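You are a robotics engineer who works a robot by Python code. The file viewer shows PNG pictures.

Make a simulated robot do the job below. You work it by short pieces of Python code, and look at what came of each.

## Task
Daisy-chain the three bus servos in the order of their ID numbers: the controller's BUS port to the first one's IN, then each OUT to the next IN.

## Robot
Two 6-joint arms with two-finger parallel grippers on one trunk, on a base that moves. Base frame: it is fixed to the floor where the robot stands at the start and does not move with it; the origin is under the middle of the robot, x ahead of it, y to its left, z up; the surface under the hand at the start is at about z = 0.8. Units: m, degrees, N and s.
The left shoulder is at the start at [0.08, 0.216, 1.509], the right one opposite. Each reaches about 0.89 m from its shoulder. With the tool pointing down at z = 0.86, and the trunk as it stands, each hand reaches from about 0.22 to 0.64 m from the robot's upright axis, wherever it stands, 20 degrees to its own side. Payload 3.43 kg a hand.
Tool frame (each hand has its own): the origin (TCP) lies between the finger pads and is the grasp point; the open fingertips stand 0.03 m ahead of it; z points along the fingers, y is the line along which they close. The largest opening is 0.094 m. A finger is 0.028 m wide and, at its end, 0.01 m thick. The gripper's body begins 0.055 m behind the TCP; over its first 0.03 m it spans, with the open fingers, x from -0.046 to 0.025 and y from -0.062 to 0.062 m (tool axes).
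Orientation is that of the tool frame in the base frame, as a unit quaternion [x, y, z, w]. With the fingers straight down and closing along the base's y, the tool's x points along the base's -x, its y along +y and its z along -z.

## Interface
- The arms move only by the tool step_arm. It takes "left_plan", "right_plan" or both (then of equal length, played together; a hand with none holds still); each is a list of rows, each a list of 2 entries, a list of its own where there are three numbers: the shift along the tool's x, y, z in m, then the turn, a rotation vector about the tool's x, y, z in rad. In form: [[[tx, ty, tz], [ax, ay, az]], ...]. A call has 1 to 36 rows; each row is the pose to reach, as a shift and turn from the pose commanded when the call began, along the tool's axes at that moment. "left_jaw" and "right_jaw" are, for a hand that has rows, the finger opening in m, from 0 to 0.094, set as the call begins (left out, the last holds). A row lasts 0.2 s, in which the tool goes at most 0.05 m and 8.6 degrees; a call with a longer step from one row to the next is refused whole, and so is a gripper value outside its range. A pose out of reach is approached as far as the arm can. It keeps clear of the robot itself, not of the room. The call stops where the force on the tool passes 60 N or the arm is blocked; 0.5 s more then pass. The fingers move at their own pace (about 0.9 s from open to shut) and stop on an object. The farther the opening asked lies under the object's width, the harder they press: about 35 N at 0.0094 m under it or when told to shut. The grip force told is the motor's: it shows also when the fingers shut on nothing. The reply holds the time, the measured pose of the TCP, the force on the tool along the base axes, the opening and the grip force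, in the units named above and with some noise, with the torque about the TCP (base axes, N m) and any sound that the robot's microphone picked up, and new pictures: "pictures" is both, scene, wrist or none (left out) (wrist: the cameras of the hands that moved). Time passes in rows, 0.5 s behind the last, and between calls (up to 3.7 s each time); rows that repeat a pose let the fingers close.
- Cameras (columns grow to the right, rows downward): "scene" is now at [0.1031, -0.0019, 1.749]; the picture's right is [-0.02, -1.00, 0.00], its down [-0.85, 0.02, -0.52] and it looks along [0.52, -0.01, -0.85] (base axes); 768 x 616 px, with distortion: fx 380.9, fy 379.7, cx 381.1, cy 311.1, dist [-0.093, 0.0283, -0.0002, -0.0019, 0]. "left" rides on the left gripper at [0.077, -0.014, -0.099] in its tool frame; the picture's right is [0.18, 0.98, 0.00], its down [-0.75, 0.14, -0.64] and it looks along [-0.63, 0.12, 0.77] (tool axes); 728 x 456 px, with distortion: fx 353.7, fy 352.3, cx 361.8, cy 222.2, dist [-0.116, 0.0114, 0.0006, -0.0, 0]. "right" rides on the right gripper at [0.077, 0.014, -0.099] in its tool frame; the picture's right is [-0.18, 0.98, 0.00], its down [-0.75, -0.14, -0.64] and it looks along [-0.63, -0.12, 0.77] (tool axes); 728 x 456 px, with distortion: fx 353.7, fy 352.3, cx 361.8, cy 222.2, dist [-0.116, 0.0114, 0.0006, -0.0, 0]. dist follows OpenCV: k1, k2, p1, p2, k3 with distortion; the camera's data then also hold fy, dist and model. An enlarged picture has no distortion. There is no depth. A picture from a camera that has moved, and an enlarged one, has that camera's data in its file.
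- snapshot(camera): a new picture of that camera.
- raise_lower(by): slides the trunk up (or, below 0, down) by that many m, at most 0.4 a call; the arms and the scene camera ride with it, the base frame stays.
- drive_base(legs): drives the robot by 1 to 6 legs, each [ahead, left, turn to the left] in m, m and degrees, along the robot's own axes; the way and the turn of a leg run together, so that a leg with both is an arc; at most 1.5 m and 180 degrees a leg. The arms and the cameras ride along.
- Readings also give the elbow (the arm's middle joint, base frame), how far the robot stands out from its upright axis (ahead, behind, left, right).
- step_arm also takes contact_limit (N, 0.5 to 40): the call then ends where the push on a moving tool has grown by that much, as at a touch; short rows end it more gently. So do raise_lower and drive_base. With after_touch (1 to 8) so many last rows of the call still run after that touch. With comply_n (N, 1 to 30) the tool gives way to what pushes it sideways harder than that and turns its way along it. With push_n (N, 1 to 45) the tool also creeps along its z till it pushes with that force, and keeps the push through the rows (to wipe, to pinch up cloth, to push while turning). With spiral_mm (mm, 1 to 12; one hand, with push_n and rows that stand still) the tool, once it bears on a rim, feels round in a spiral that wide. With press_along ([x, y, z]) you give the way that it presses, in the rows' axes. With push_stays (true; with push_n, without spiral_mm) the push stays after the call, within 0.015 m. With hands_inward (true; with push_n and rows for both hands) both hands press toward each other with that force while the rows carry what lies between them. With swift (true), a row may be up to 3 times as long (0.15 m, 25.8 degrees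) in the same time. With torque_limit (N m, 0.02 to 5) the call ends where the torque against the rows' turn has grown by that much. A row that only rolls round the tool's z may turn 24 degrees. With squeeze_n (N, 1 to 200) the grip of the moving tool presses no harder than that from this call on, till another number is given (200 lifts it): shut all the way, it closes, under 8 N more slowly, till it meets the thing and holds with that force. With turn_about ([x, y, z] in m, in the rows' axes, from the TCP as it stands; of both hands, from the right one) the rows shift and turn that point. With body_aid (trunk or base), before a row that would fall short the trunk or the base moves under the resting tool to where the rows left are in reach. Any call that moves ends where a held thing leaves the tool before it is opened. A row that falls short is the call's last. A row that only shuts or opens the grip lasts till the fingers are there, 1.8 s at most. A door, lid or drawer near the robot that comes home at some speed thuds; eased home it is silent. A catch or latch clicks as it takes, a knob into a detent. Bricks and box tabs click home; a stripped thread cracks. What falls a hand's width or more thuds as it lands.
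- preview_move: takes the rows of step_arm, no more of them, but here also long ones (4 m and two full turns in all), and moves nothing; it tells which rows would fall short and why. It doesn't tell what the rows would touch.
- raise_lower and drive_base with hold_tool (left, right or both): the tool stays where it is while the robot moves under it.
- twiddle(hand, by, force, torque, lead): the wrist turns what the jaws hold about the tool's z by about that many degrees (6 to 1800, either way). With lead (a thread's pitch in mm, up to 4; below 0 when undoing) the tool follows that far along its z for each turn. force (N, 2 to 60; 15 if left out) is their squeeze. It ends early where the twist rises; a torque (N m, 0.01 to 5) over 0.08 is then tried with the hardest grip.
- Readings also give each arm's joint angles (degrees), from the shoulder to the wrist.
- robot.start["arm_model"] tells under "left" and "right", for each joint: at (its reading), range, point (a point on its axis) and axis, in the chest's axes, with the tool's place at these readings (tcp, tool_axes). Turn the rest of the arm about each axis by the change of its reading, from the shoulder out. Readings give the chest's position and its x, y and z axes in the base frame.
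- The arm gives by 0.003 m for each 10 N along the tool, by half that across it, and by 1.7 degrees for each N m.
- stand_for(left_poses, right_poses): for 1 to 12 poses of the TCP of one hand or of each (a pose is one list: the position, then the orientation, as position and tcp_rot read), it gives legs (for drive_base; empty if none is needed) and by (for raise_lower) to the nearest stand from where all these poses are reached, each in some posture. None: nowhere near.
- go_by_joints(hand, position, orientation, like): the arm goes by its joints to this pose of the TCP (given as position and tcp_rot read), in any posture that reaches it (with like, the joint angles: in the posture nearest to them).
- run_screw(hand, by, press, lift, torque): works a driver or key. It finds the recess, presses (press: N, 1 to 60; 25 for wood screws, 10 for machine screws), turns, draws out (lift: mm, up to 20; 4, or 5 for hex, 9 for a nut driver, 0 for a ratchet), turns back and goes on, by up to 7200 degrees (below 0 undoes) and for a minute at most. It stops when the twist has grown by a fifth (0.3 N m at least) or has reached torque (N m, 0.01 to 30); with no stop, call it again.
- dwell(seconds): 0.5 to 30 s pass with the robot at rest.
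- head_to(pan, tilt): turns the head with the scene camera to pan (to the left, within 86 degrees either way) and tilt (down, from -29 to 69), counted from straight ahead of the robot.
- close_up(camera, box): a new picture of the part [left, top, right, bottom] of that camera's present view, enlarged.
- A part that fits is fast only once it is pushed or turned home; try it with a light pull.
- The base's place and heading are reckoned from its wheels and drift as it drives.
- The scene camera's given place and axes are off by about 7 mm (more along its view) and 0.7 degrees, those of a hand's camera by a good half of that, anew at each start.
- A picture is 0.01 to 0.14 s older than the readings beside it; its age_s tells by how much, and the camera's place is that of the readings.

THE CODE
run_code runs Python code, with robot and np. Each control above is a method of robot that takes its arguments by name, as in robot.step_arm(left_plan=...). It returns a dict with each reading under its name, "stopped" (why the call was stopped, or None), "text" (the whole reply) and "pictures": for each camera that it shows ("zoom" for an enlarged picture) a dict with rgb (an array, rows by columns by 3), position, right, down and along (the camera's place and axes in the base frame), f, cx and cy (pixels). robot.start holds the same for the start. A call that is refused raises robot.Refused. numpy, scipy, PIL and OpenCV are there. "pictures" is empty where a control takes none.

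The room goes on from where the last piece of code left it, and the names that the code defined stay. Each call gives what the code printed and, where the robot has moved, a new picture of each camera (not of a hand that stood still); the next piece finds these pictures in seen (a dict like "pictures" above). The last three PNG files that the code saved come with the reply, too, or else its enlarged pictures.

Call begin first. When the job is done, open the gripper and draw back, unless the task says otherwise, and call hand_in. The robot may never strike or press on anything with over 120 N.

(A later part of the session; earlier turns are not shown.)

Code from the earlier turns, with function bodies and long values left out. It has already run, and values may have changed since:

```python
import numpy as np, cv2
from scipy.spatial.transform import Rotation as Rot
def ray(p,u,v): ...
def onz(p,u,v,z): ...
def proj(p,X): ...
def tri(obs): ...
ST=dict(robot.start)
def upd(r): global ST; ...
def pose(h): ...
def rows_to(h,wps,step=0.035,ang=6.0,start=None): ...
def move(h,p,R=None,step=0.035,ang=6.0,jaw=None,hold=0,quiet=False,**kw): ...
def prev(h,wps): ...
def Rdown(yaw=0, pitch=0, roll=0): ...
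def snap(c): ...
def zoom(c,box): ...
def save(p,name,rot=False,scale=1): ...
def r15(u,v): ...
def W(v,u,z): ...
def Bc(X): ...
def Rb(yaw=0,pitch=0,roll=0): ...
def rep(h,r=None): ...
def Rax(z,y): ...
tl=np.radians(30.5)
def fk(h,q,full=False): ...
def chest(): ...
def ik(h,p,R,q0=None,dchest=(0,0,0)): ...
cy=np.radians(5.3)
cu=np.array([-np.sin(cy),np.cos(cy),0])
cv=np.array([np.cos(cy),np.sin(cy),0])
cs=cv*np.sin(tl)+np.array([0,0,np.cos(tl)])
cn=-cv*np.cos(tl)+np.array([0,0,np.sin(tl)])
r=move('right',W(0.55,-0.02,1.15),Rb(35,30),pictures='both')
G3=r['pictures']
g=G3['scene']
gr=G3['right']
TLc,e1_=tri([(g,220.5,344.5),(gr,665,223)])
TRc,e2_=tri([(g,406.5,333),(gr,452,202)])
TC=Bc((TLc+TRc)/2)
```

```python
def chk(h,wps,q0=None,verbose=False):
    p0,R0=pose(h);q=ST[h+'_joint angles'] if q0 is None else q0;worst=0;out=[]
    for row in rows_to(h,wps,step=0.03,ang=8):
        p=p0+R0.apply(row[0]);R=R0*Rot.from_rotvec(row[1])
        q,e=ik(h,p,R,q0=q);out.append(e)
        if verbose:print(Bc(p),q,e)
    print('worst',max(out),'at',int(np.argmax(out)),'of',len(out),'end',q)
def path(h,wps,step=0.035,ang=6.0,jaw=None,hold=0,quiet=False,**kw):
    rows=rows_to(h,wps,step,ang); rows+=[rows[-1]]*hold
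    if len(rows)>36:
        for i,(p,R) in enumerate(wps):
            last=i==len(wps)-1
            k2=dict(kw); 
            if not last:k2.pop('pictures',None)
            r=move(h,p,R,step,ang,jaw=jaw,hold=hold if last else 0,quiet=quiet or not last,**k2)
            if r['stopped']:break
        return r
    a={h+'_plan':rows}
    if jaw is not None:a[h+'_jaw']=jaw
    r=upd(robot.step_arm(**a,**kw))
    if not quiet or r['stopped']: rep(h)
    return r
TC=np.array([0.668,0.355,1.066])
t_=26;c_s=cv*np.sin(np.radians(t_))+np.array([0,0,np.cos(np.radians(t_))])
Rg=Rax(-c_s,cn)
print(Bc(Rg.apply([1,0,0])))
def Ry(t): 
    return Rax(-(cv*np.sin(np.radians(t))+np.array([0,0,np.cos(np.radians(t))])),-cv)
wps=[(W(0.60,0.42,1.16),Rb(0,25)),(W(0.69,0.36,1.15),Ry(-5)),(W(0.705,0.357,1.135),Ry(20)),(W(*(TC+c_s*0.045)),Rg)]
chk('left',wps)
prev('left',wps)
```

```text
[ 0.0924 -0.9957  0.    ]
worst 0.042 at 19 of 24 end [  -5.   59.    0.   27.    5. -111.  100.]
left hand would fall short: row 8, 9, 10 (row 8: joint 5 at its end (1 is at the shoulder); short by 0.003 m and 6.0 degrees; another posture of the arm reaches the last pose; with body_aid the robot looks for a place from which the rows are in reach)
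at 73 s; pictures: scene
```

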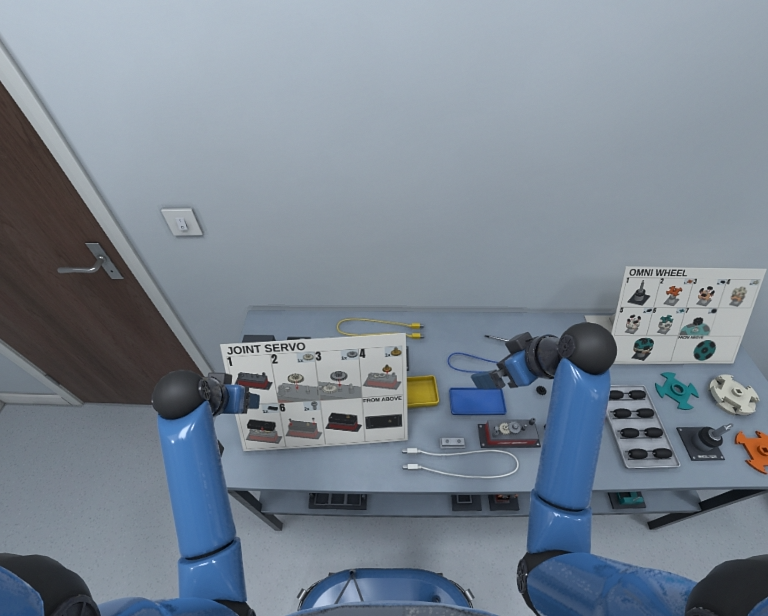

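```python
path('left',[(W(0.60,0.42,1.16),Rb(0,25)),(W(0.69,0.36,1.15),Ry(-5))],jaw=0.05)
print(ST['left_joint angles'])
r=path('left',[(W(0.71,0.357,1.13),Ry(15)),(W(*(TC+c_s*0.045)),Rg)],pictures='both',hold=2)
print(ST['left_joint angles'],ST['chest position'],r['text'][-300:])
```

```text
left B [0.6908 0.36   1.1512] z [ 0.087  0.005 -0.996] y [-0.992 -0.097 -0.087] F [-0.3  0.4  0.4] T [ 0.01  0.03 -0.01] open 0.0495 grip 0.1 stop None
[-6.2, 36.1, 0.0, 82.3, -1.0, -113.5, 101.2]
left B [0.6892 0.3572 1.1062] z [-0.442 -0.037 -0.896] y [-0.893 -0.077  0.443] F [-0.6  0.2  0.6] T [ 0.01 -0.01  0.04] open 0.0495 grip 0.0 stop None
[-4.6, 60.2, 0.0, 23.9, 4.5, -110.0, 100.1] [0.1142, 0.1737, 1.5069] 70.0, -70.0]
trunk travel left (down, up): [-0.839, 0.001]
robot x, y, heading: [0.1144, 0.1753, -17.3]
stands out: [0.777, 0.406, 0.34, 0.341]
chest position: [0.1142, 0.1737, 1.5069]
chest axes: [[0.9542, -0.2993, -0.0003], [0.2993, 0.9542, 0.0], [0.0003, -0.0001, 1.0]]
head pan, tilt: [0.1, 49.9]
at 80 s; pictures: scene, left
```

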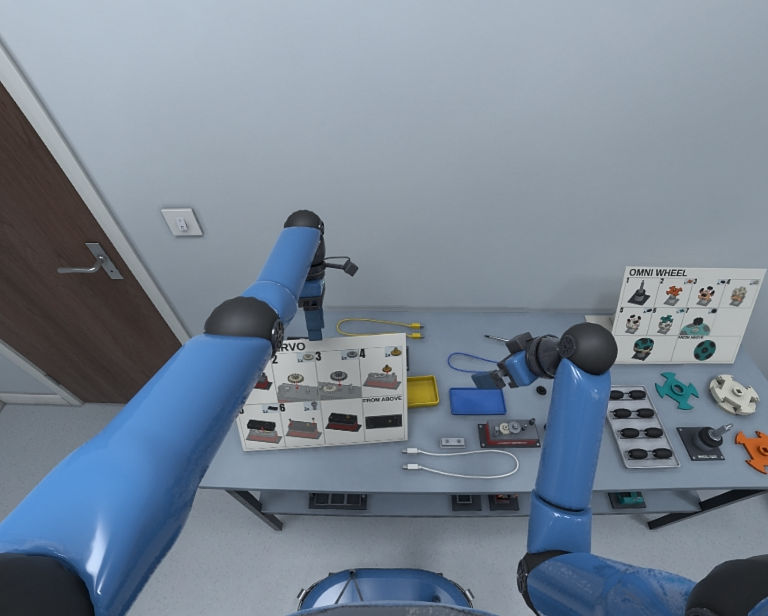

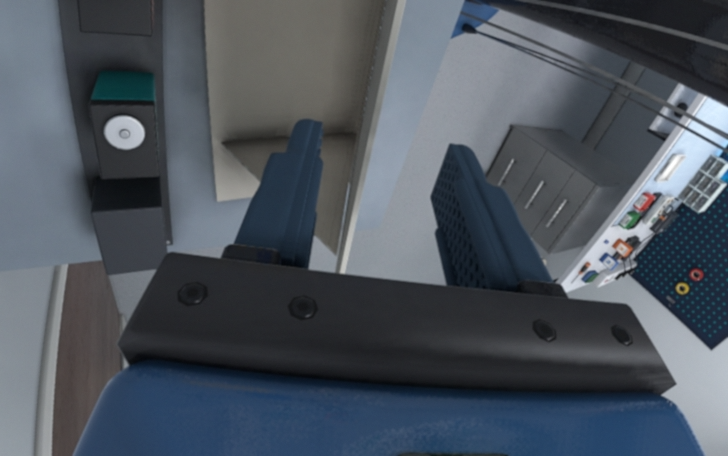

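```python
r=move('left',W(*(TC-c_s*0.008)),Rg,step=0.015,contact_limit=5)
p,R=pose('left')
r=move('left',p,R,jaw=0.012,hold=3)
r=move('left',p,R,jaw=0.0,hold=4,pictures='both')
print(r['text'][-200:])
```

```text
left B [0.6632 0.3531 1.0587] z [-0.433 -0.043 -0.9  ] y [-0.896 -0.085  0.435] F [-0.5  0.   0.2] T [-0.01  0.02 -0.02] open 0.0495 grip 0.0 stop None
left B [0.6638 0.353  1.0583] z [-0.433 -0.043 -0.9  ] y [-0.896 -0.085  0.435] F [ 0.5 -0.3  0.7] T [ 0.03 -0.03  0.01] open 0.0118 grip 0.3 stop None
left B [0.6634 0.3532 1.0594] z [-0.443 -0.044 -0.895] y [-0.892 -0.081  0.445] F [ 0.4 -1.1 -0.3] T [-0.17  0.39 -0.03] open 0.0076 grip 35.0 stop None
, -17.3]
stands out: [0.752, 0.406, 0.34, 0.341]
chest position: [0.114, 0.1738, 1.5069]
chest axes: [[0.9542, -0.2993, -0.0002], [0.2993, 0.9542, 0.0], [0.0002, 0.0, 1.0]]
head pan, tilt: [0.1, 49.9]
at 86 s; pictures: scene, left
```

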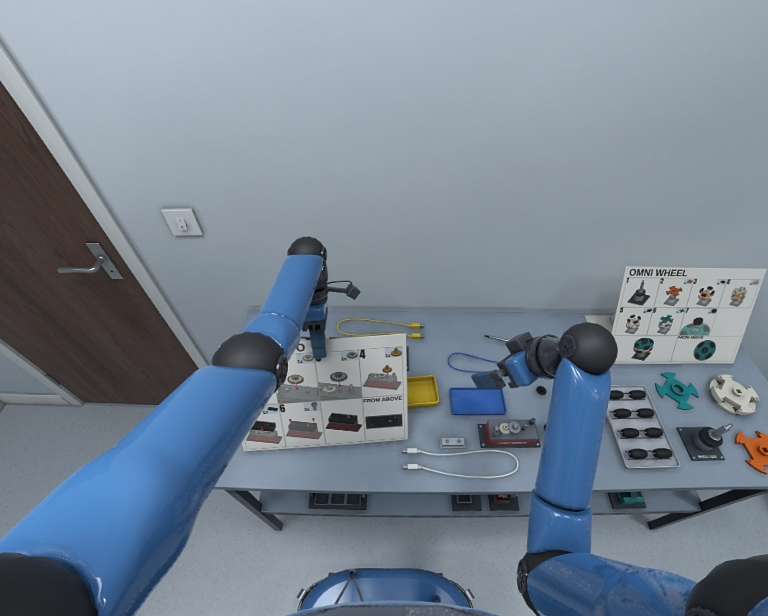

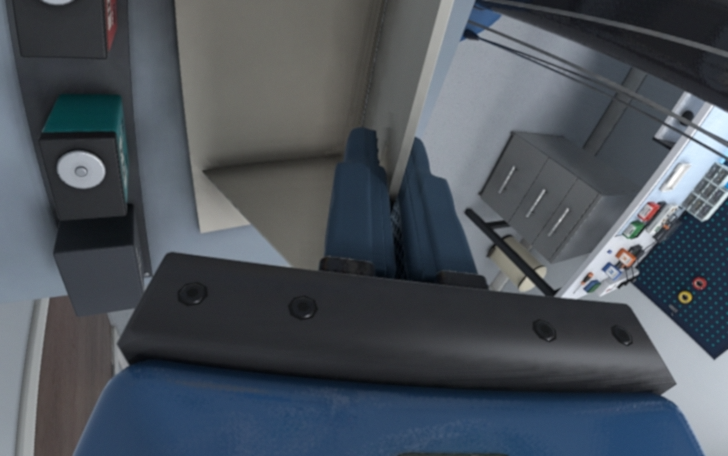

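```python
CARD_GRIP=(pose('left'),list(ST['robot x, y, heading']))
r=upd(robot.drive_base(legs=[[-0.022,0,0]])); rep('left')
p,R=pose('left')
r=move('left',p+W(0.012,0,0.03),Rg,step=0.008,hold=3,pictures='both')
print(ST['left_joint angles'])
```

```text
left B [0.6406 0.3523 1.0614] z [-0.437 -0.045 -0.899] y [-0.894 -0.085  0.439] F [1.6 1.  3.6] T [-0.17  0.25  0.03] open 0.0072 grip 35.2 stop None
left B [0.6531 0.3548 1.0912] z [-0.439 -0.046 -0.897] y [-0.893 -0.085  0.441] F [-1.1 -0.2 -2.9] T [-0.05 -0.14 -0.02] open 0.0071 grip 35.7 stop None
[-4.9, 53.8, 0.0, 34.1, 5.1, -113.5, 101.3]
at 90 s; pictures: scene, right, left
```

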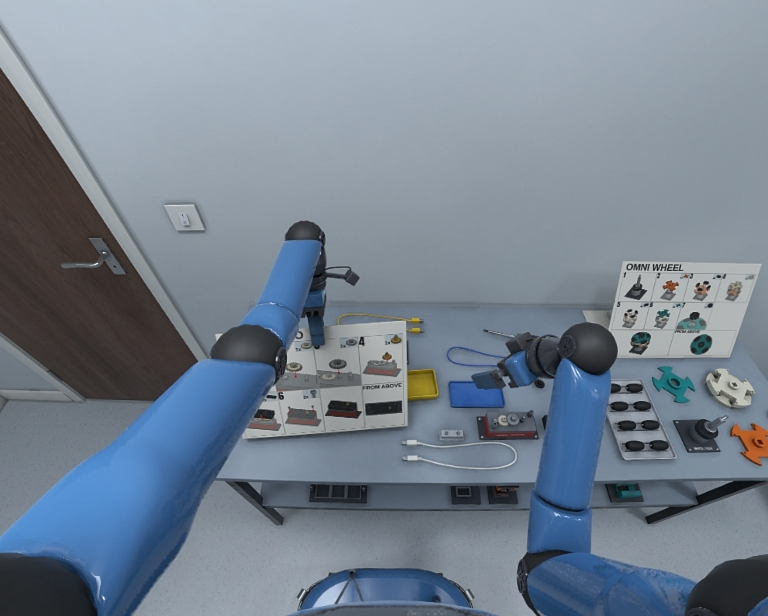

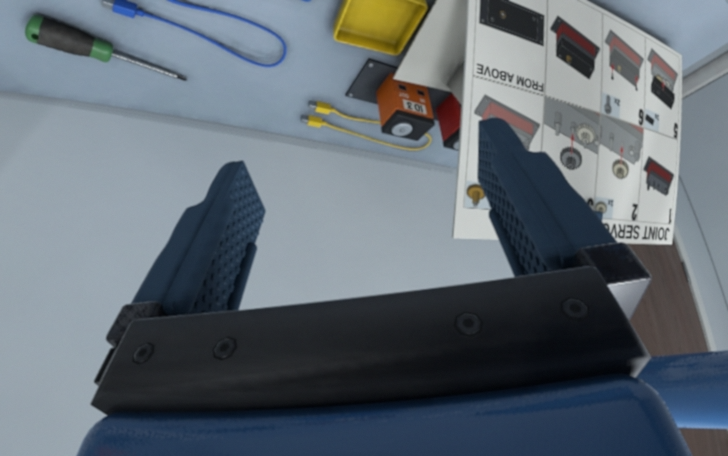

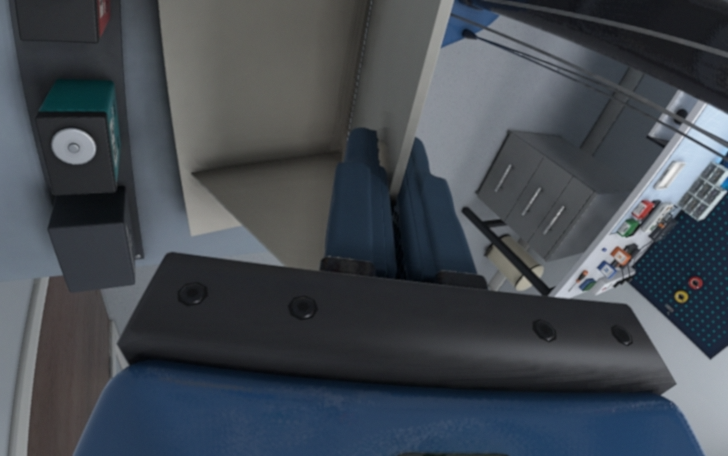

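```python
r=upd(robot.drive_base(legs=[[-0.19,0,0]])); rep('left')
r=upd(robot.drive_base(legs=[[0,0,90]])); rep('left')
if not r['stopped']:
    r=upd(robot.drive_base(legs=[[0,0,87]])); rep('left')
print(ST['robot x, y, heading'],Bc([*ST['robot x, y, heading'][:2],0]))
```

```text
left B [0.4606 0.3525 1.092 ] z [-0.435 -0.043 -0.899] y [-0.895 -0.085  0.438] F [-0.2 -0.2 -3.1] T [-0.01 -0.12  0.02] open 0.0071 grip 35.2 stop None
left B [-0.3014  0.8213  1.0909] z [ 0.038 -0.439 -0.898] y [ 0.07  -0.895  0.441] F [ 0.8 -0.6 -3.1] T [ 0.14 -0.02 -0.01] open 0.0073 grip 35.0 stop None
left B [-0.7918  0.1174  1.0917] z [ 0.439 -0.006 -0.898] y [ 0.898 -0.021  0.439] F [ 1.2  0.4 -2.1] T [ 0.02  0.11 -0.02] open 0.0073 grip 35.3 stop None
[-0.0908, 0.2382, 155.8] [-0.1582  0.1999  0.    ]
at 101 s; pictures: scene, right, left
```

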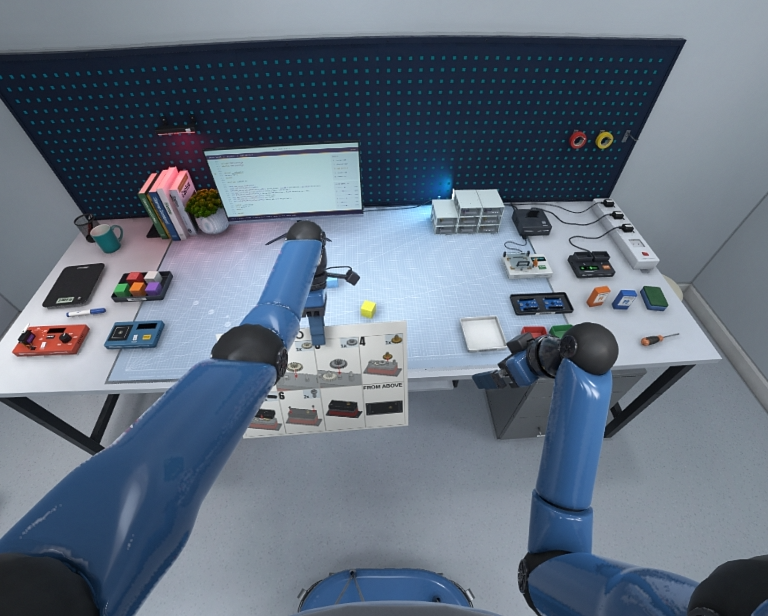

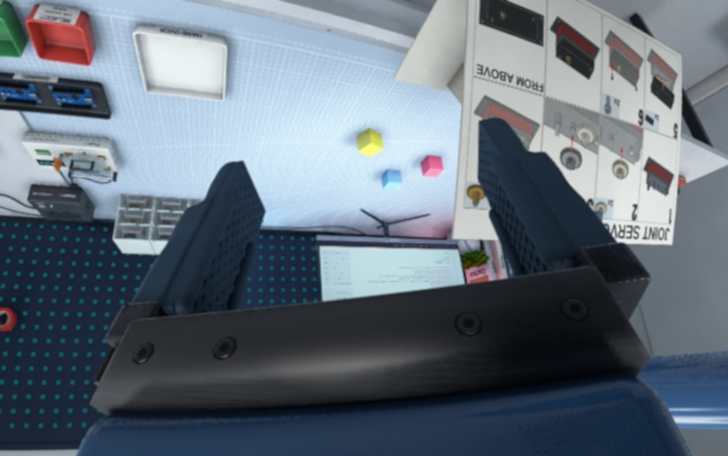

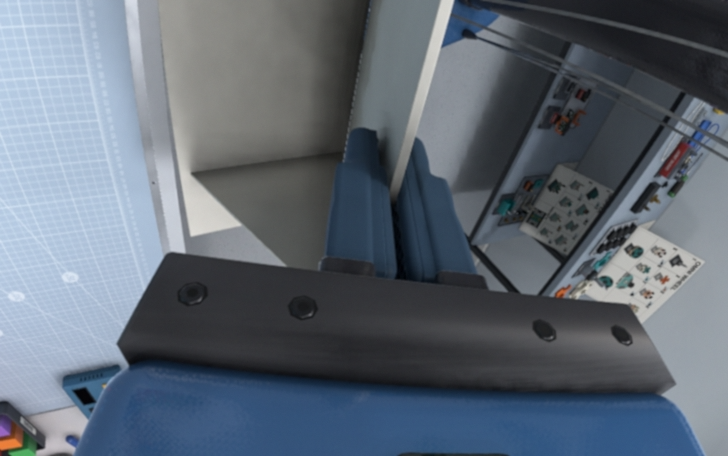

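```python
def Rc(X):
    x,y,h=ST['robot x, y, heading']; return Rot.from_euler('z',-h,degrees=True).apply(np.array(X)-[x,y,0])
s=seen['scene']
for n,(u,v) in dict(e1=(100,390),e2=(440,373),yellow=(368,317),bluebox=(158,347),white=(468,352)).items(): print(n,Rc(onz(s,u,v,0.75)))
for n,(u,v) in dict(cBL=(246,438),cBR=(408,427)).items(): print(n,Rc(onz(s,u,v,0.83)))
print(Rc(tri([(s,368,308),(seen['right'],370,142)])[0]),Rc(onz(seen['right'],431,160,0.75)))
print(Rc(pose('left')[0]))
```

```text
e1 [0.6421 0.8629 0.75  ]
e2 [ 0.715  -0.1777  0.75  ]
yellow [0.9362 0.0483 0.75  ]
bluebox [0.8047 0.7374 0.75  ]
white [ 0.7924 -0.275   0.75  ]
cBL [0.4732 0.3431 0.83  ]
cBR [ 0.507 -0.067  0.83 ]
[0.9413 0.0498 0.7846] [1.0028 0.2652 0.75  ]
[0.6196 0.1558 1.0917]
at 101 s; pictures: none, as the robot has not moved
```

```python
r=upd(robot.drive_base(legs=[[0,0.23,0],[0.225,0,0]])); rep('left'); print(ST['robot x, y, heading'])
save(r['pictures']['scene'],'h1.png',scale=1.3)
r=upd(robot.raise_lower(by=-0.045)); rep('left')
```

```text
left B [-1.0426 -0.0787  1.09  ] z [ 0.437 -0.007 -0.9  ] y [ 0.899 -0.024  0.437] F [ 1.2  0.2 -3. ] T [0.04 0.14 0.01] open 0.0073 grip 35.2 stop None
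[-0.3905, 0.1225, 155.7]
left B [-1.0435 -0.0781  1.0461] z [ 0.437 -0.007 -0.9  ] y [ 0.899 -0.024  0.437] F [ 0.3  0.9 -3.1] T [ 0.07  0.12 -0.01] open 0.0073 grip 34.8 stop None
at 106 s; pictures: scene, right, left, h1.png
```

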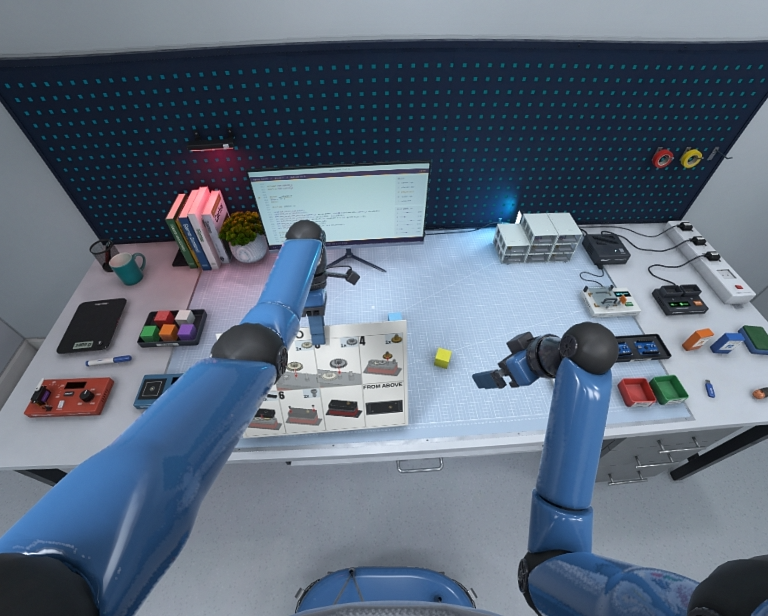

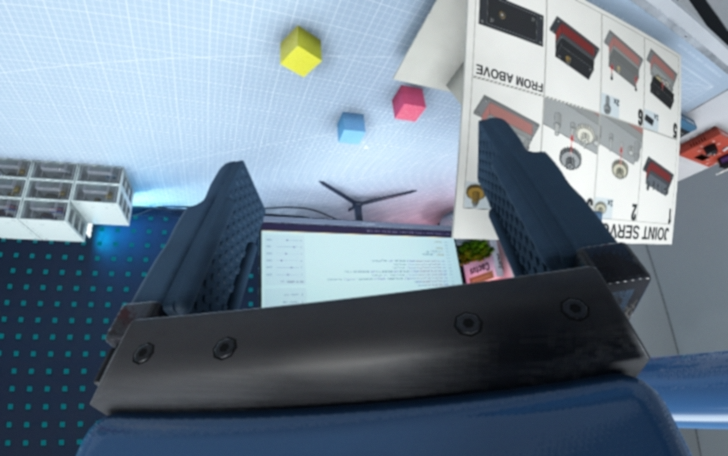

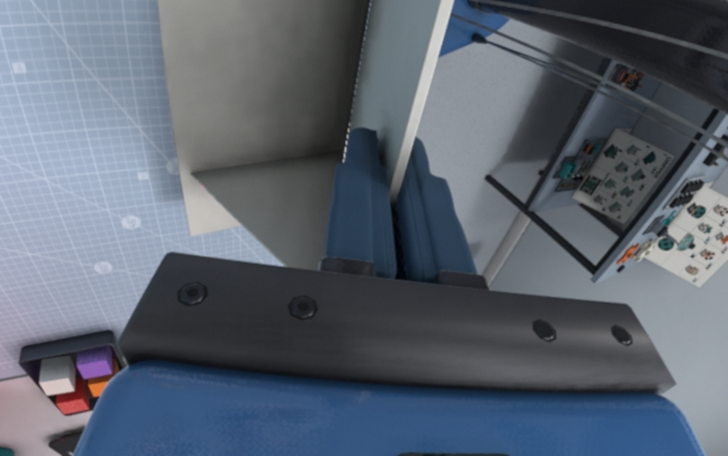

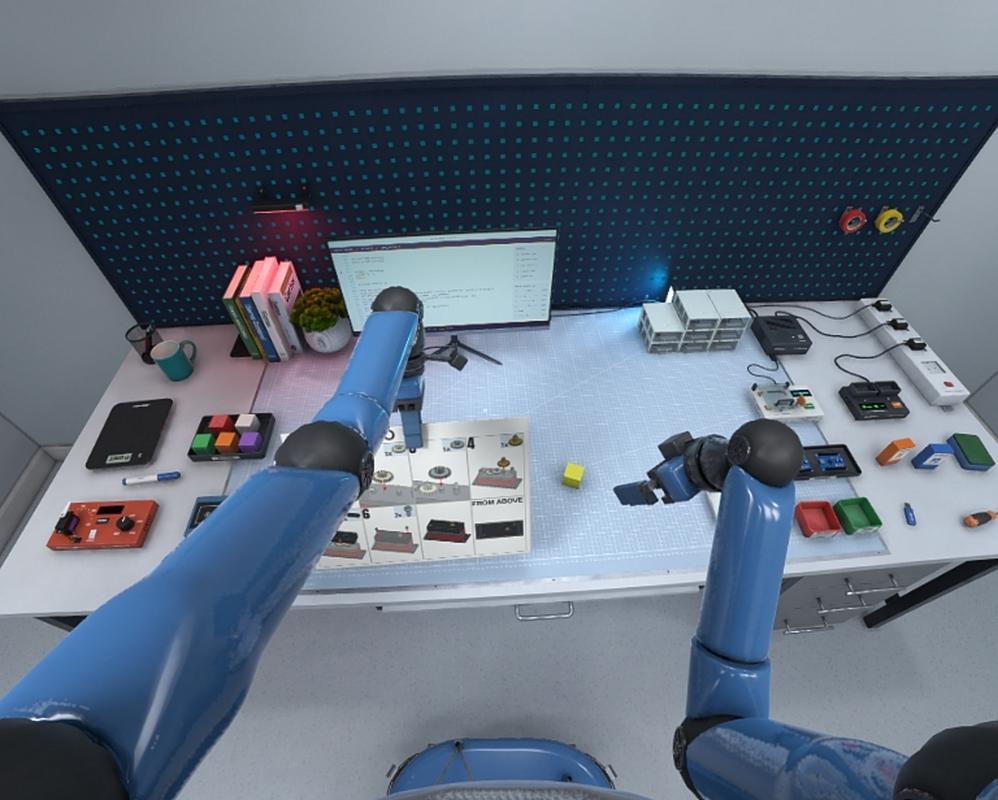

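```python
r=upd(robot.raise_lower(by=-0.06,contact_limit=2.5)); rep('left')
r=upd(robot.dwell(seconds=1)); rep('left')
```

```text
left B [-1.0448 -0.0781  1.0168] z [ 0.441 -0.007 -0.898] y [ 0.897 -0.024  0.441] F [ 0.2  0.2 -2.9] T [ 0.04  0.11 -0.02] open 0.0073 grip 35.4 stop the force on the tool changed by as much as was asked; the commanded pose is now the measured one
left B [-1.045  -0.0778  1.0173] z [ 0.441 -0.007 -0.898] y [ 0.897 -0.024  0.441] F [ 0.6  0.3 -1.9] T [0.02 0.06 0.  ] open 0.0072 grip 34.6 stop None
at 110 s; pictures: scene, right, left
```

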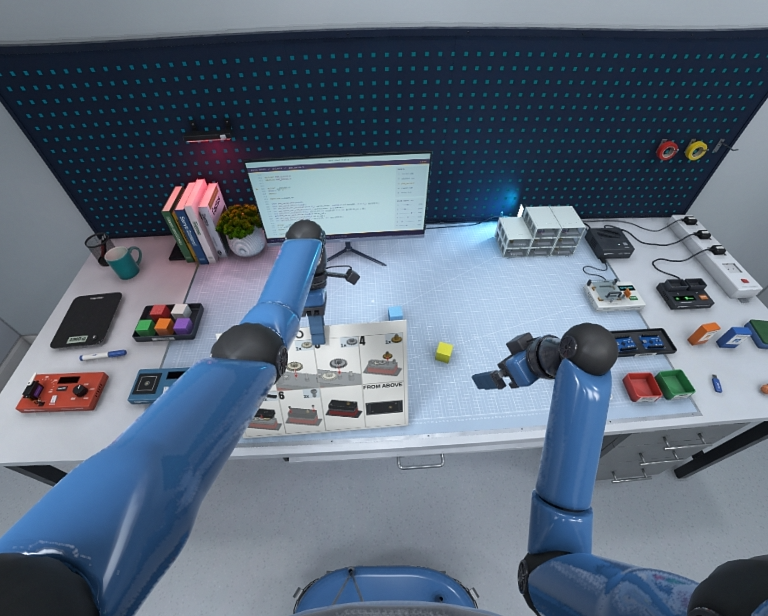

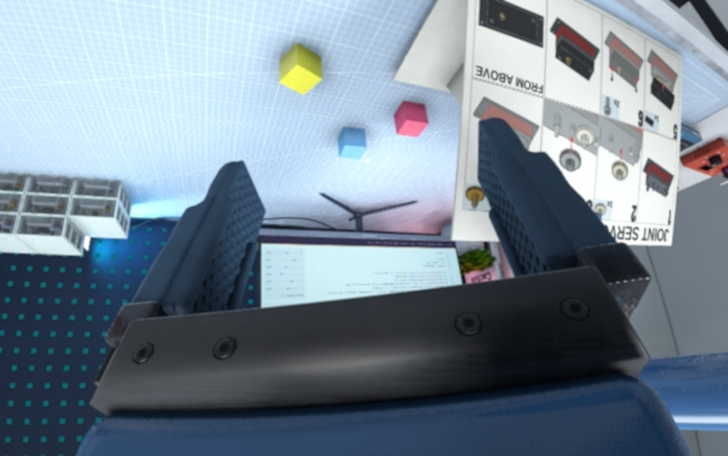

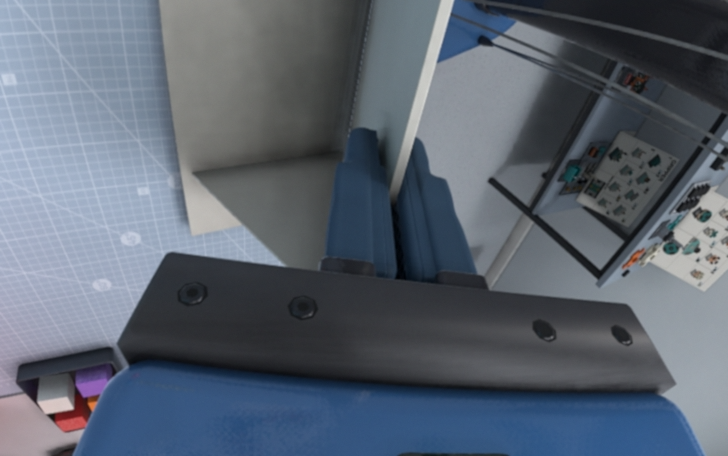

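```python
p,R=pose('left')
r=move('left',p+[0,0,-0.002],R,hold=2)
p,R=pose('left')
r=move('left',p,R,jaw=0.013,hold=4); print(r['text'][-150:])
r=move('left',p,R,jaw=0.05,hold=4)
PARK=dict(pose=pose('left'),base=list(ST['robot x, y, heading']),chest=list(ST['chest position']),q=list(ST['left_joint angles']))
PARKpic=snap('left')
r=move('left',p-R.apply([0,0,0.03]),R,step=0.015)
r=upd(robot.raise_lower(by=0.07)); rep('left');print(ST['chest position'])
```

```text
left B [-1.0439 -0.0795  1.0153] z [ 0.442 -0.009 -0.897] y [ 0.897 -0.024  0.442] F [ 0.   0.5 -0.8] T [-0.01  0.03 -0.03] open 0.0072 grip 34.8 stop None
left B [-1.0441 -0.0784  1.0152] z [ 0.443 -0.007 -0.896] y [ 0.896 -0.023  0.443] F [-1.3  0.7 -0.1] T [ 0.02 -0.02  0.01] open 0.0132 grip 0.7 stop None
position: [-0.3918, 0.123, 1.4323]
chest axes: [[-0.9112, 0.412, -0.0004], [-0.412, -0.9112, 0.0], [-0.0004, 0.0002, 1.0]]
head pan, tilt: [0.1, 49.9]
left B [-1.0446 -0.0795  1.0131] z [ 0.435 -0.008 -0.9  ] y [ 0.9   -0.022  0.436] F [ 0.3 -0.1 -0.4] T [0.   0.   0.02] open 0.0503 grip 0.0 stop None
left B [-1.0561 -0.081   1.0437] z [ 0.444 -0.008 -0.896] y [ 0.895 -0.024  0.444] F [ 0.2  0.2 -0.1] T [ 0.   -0.01  0.  ] open 0.0503 grip 0.0 stop None
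left B [-1.0569 -0.0791  1.1129] z [ 0.444 -0.01  -0.896] y [ 0.896 -0.025  0.444] F [-0.1 -0.1 -0.4] T [ 0.02 -0.02  0.03] open 0.0503 grip 0.0 stop None
[-0.3919, 0.1224, 1.5013]
at 117 s; pictures: scene, right, left
```

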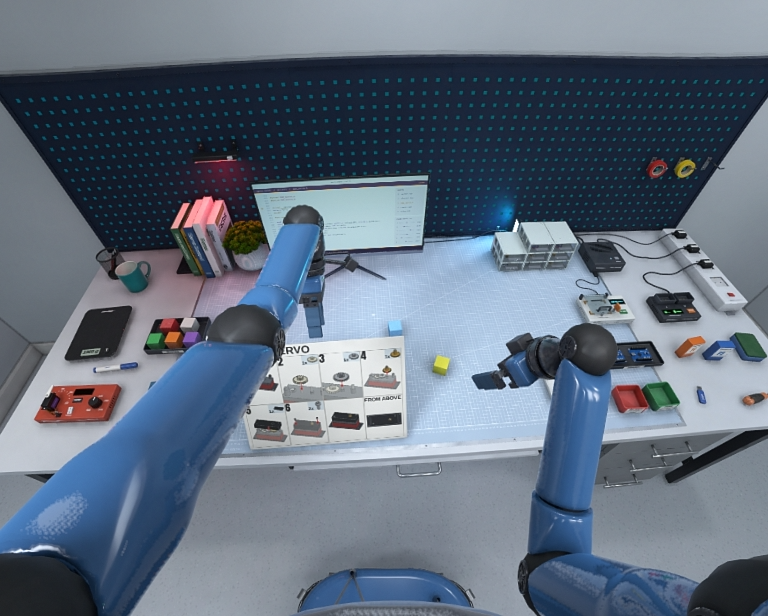

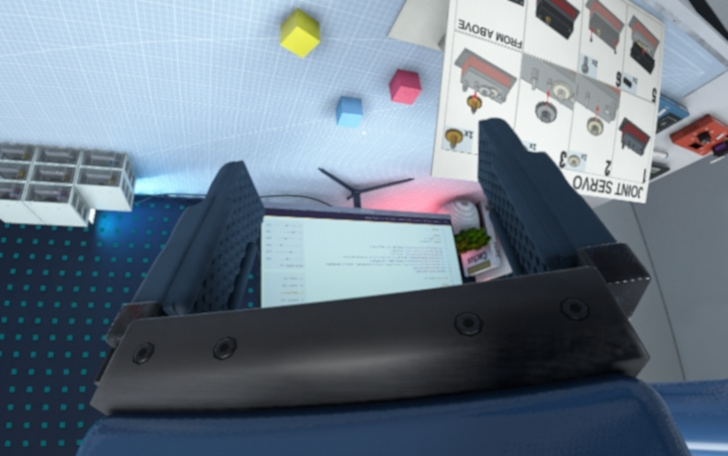

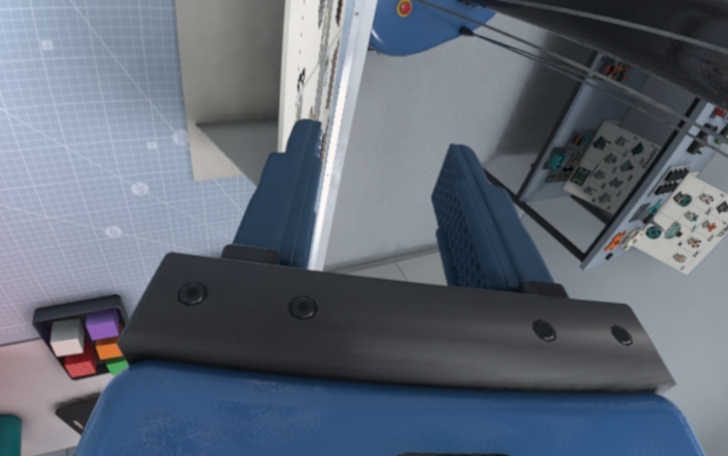

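```python
PARKscene=seen['scene'];PARKleft=seen['left'];PARKpose2=pose('left');PARKbase=list(ST['robot x, y, heading'])
r=upd(robot.drive_base(legs=[[-0.225,0,0],[0,-0.23,0],[0,0,-87]]))
r=upd(robot.drive_base(legs=[[0,0,-86]]))
print(ST['robot x, y, heading'],Bc([*ST['robot x, y, heading'][:2],0]))
path('left',[(W(0.48,0.40,1.12),Ry(-5)),(W(0.32,0.50,1.10),Rb(0,25))])
```

```text
[-0.0903, 0.2405, -12.5] [-0.1584  0.2022  0.    ]
left B [0.3187 0.5017 1.1008] z [ 0.429 -0.002 -0.904] y [ 0.003  1.    -0.   ] F [-0.2  0.3 -0.2] T [0.01 0.   0.02] open 0.0503 grip 0.0 stop None
at 133 s; pictures: scene, right, left
```

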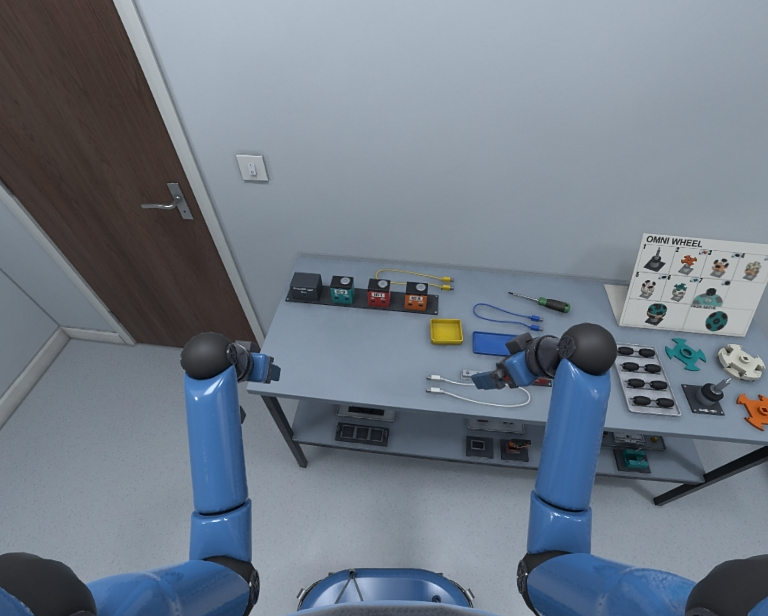

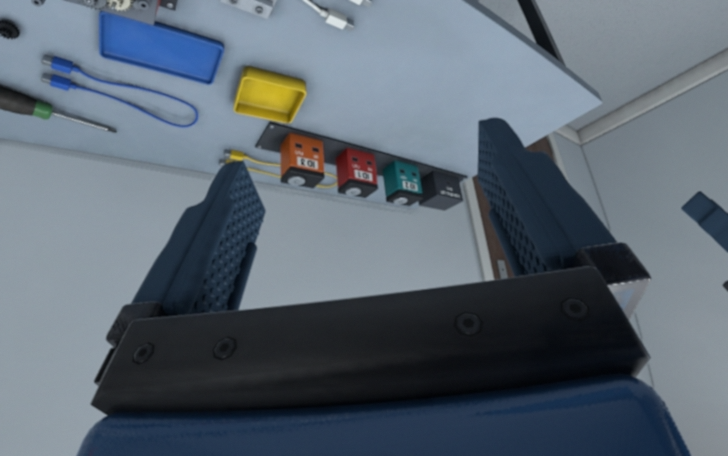

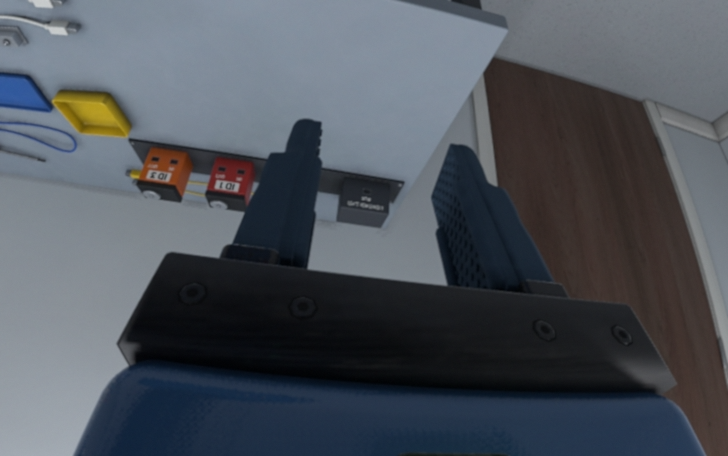

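```python
s0=seen['scene']
r=upd(robot.drive_base(legs=[[0,0,-5],[0.24,0.05,0]])); s1=r['pictures']['scene']
print(r['stopped'],ST['robot x, y, heading'],Bc([*ST['robot x, y, heading'][:2],0]))
r=upd(robot.head_to(pan=0,tilt=56)); s2=r['pictures']['scene']
for z in (0.2,0.3,0.4): print(z,'base front',Rc(onz(s1,385,568,z)))
z=zoom('scene',[200,200,600,520])
```

```text
None [0.1428, 0.2172, -17.7] [0.0709 0.2501 0.    ]
0.2 base front [ 0.2501 -0.0132  0.2   ]
0.3 base front [ 0.2416 -0.0123  0.3   ]
0.4 base front [ 0.233  -0.0113  0.4   ]
at 138 s; pictures: scene, right, left, 101_zoom.png
```

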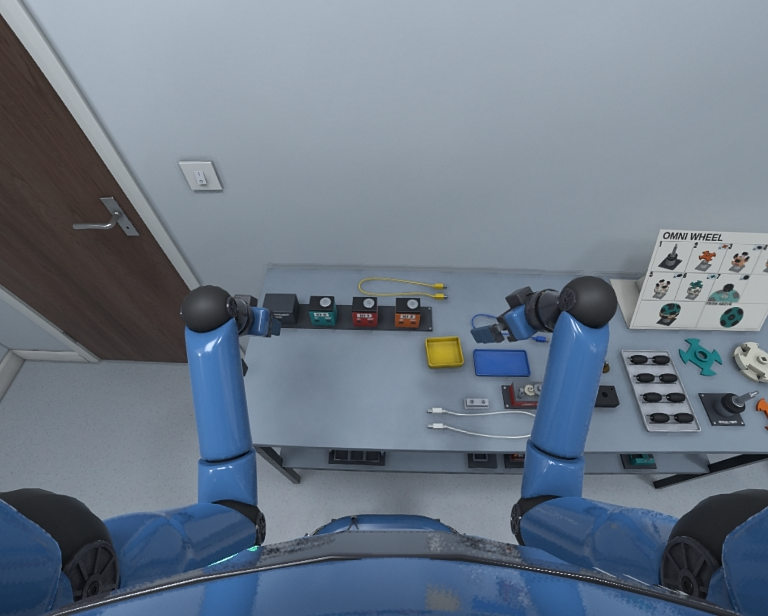

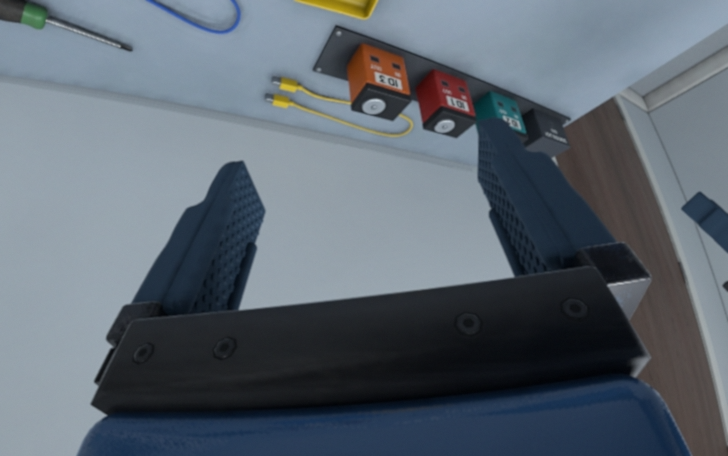

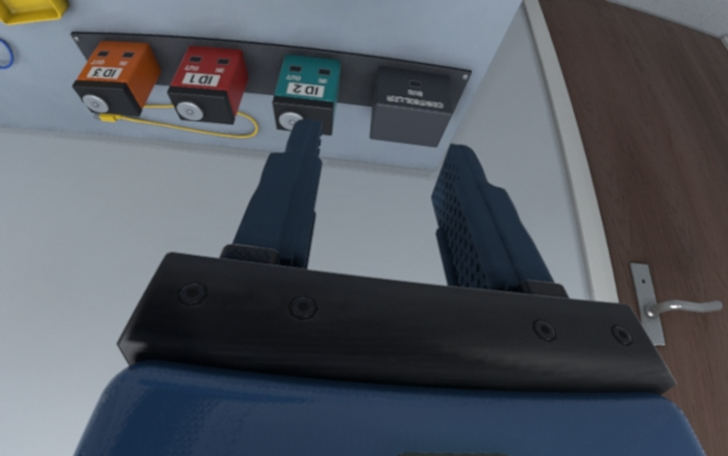

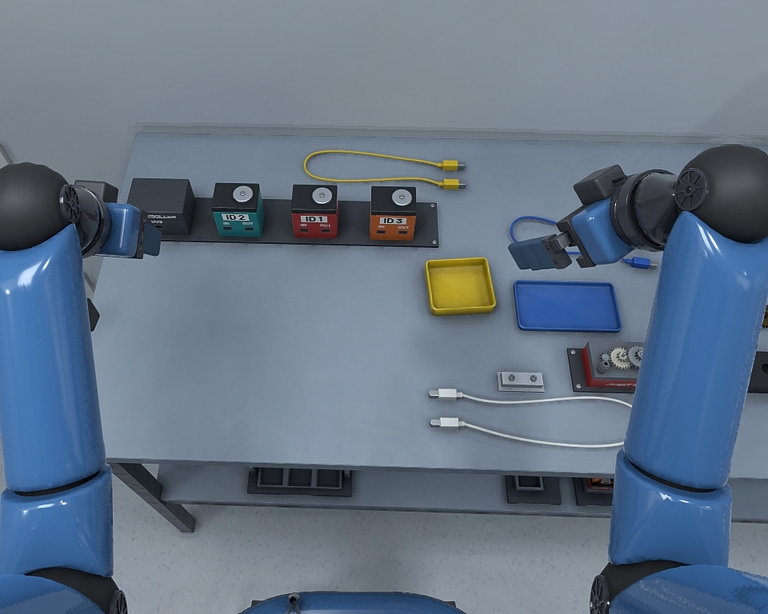

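```python
r=upd(robot.drive_base(legs=[[0.06,0,0]]))
print(r['stopped'],ST['robot x, y, heading'],Bc([*ST['robot x, y, heading'][:2],0]))
r=upd(robot.raise_lower(by=-0.08))
print(ik('left',W(0.70,0.38,0.90),Rb(0,15)),ik('right',W(0.50,0.17,0.88),Rb(0,0)))
r=move('left',W(0.70,0.38,0.91),Rb(0,15),jaw=0.094,pictures='wrist',hold=2); V1=r['pictures']['left']
r=move('right',W(0.50,0.14,0.90),Rb(0,0),pictures='wrist',hold=2); V2=r['pictures']['right']
```

```text
None [0.202, 0.1999, -18.0] [0.1325 0.2514 0.    ]
(array([-11.,  14.,   0.,  86.,  -3., -85.,  11.]), 0.0) (array([ -25.,   -6.,    0.,  107.,    0., -101.,   25.]), 0.0)
left B [0.7039 0.3788 0.9086] z [ 0.259 -0.001 -0.966] y [0.002 1.    0.   ] F [-0.1  0.3  0.4] T [ 0.03 -0.01  0.  ] open 0.094 grip 0.0 stop None
right B [0.5023 0.139  0.8973] z [ 0.004  0.001 -1.   ] y [-0.002  1.     0.001] F [ 0.4  0.  -0.5] T [-0.    0.01 -0.03] open 0.094 grip 0.0 stop None
at 146 s; pictures: scene, right, left
```

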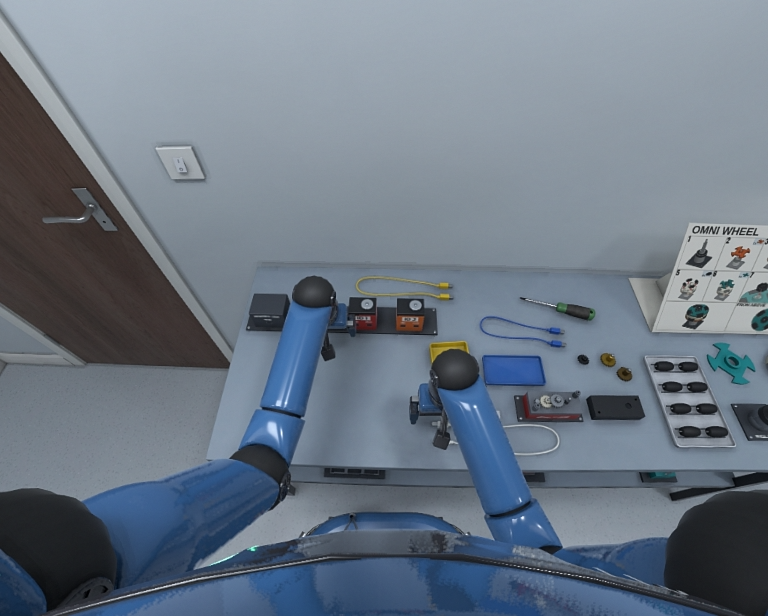

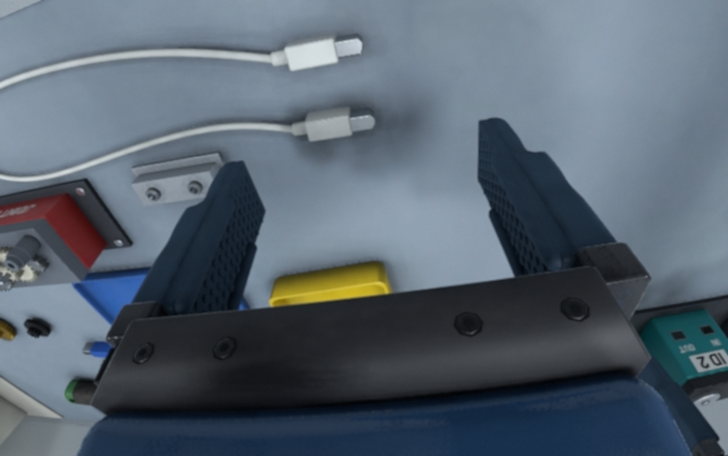

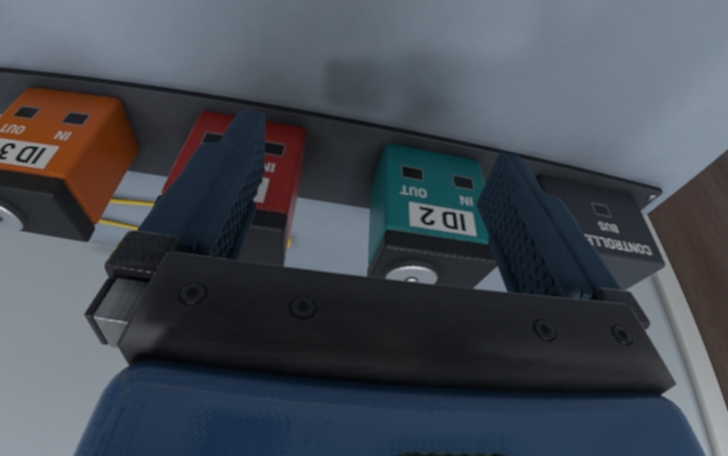

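```python
Z1=zoom('left',[380,135,500,210]); save(Z1,'z1.png',rot=True,scale=1.3)
Z2=zoom('right',[240,25,400,150]); save(Z2,'z2.png',rot=True,scale=1.5)
print({k:v for k,v in Z1.items() if k!='rgb'},Z1['rgb'].shape)
```

```text
{'position': array([0.6862, 0.1679, 0.9831]), 'right': array([ 0.1255,  0.9909, -0.049 ]), 'down': array([ 0.5792, -0.0331,  0.8146]), 'along': array([ 0.8054, -0.1307, -0.5781]), 'f': 2065.4, 'cx': -103.4, 'cy': 524.8, 'age_s': 0.023} (453, 728, 3)
at 146 s; pictures: z1.png, z2.png
```

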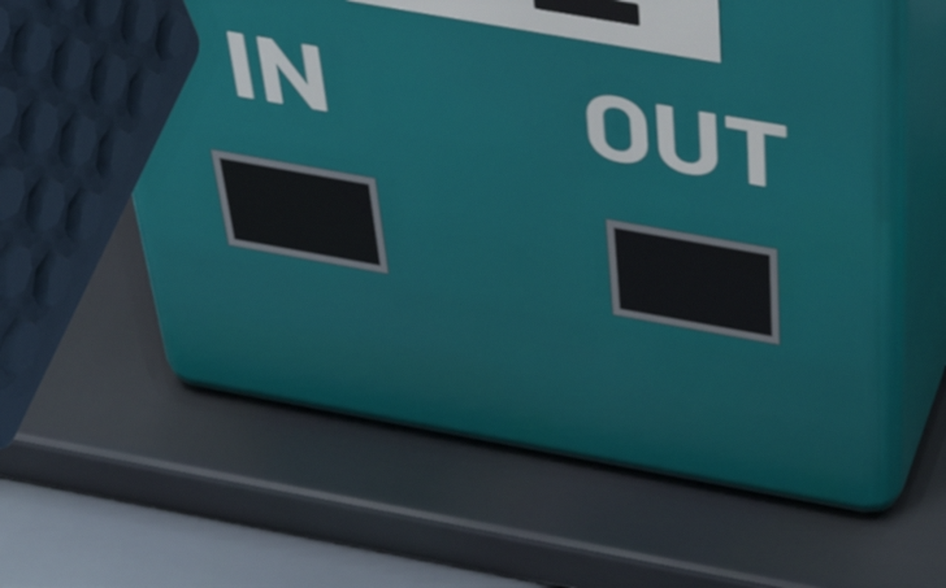

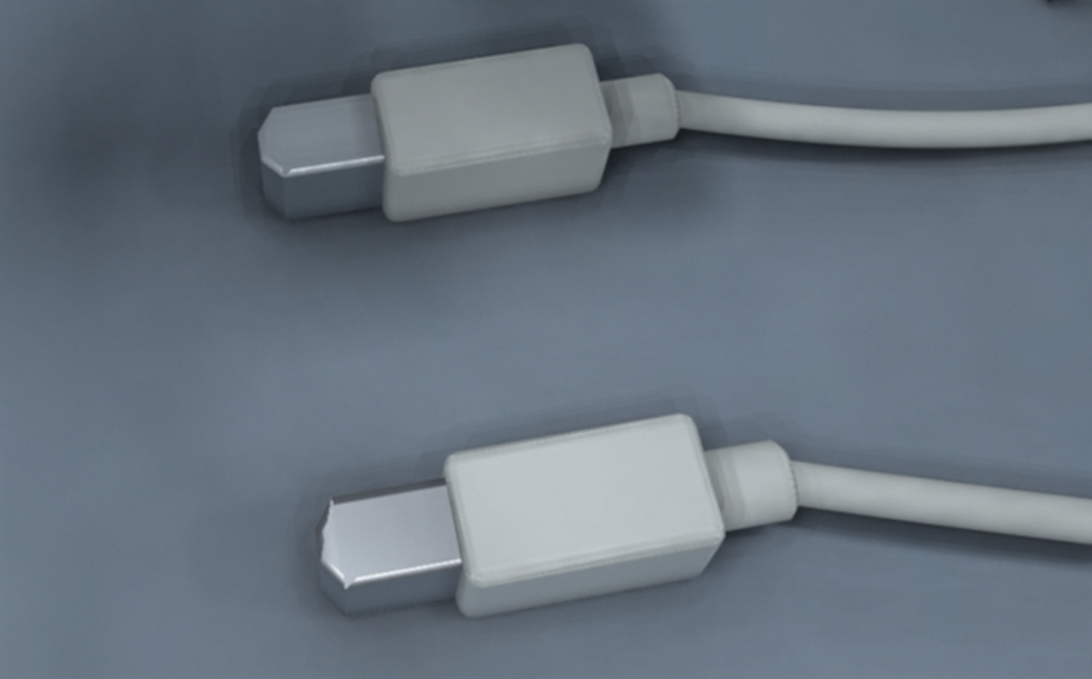

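```python
r=move('left',W(0.66,0.47,0.92),Rb(-15,5),pictures='wrist',hold=2); V3=r['pictures']['left']
r=move('right',W(0.64,0.22,0.92),Rb(20,10),pictures='wrist',hold=2); V4=r['pictures']['right']
```

```text
left B [0.6599 0.4703 0.9195] z [ 0.079 -0.024 -0.997] y [ 0.256  0.967 -0.003] F [0.3 0.1 0.5] T [-0.   -0.02  0.  ] open 0.094 grip 0.1 stop None
right B [0.638  0.2196 0.9193] z [ 0.161  0.059 -0.985] y [-0.343  0.94   0.   ] F [ 0.3 -1.  -0.5] T [ 0.03 -0.01  0.  ] open 0.094 grip 0.0 stop None
at 148 s; pictures: scene, right, left
```

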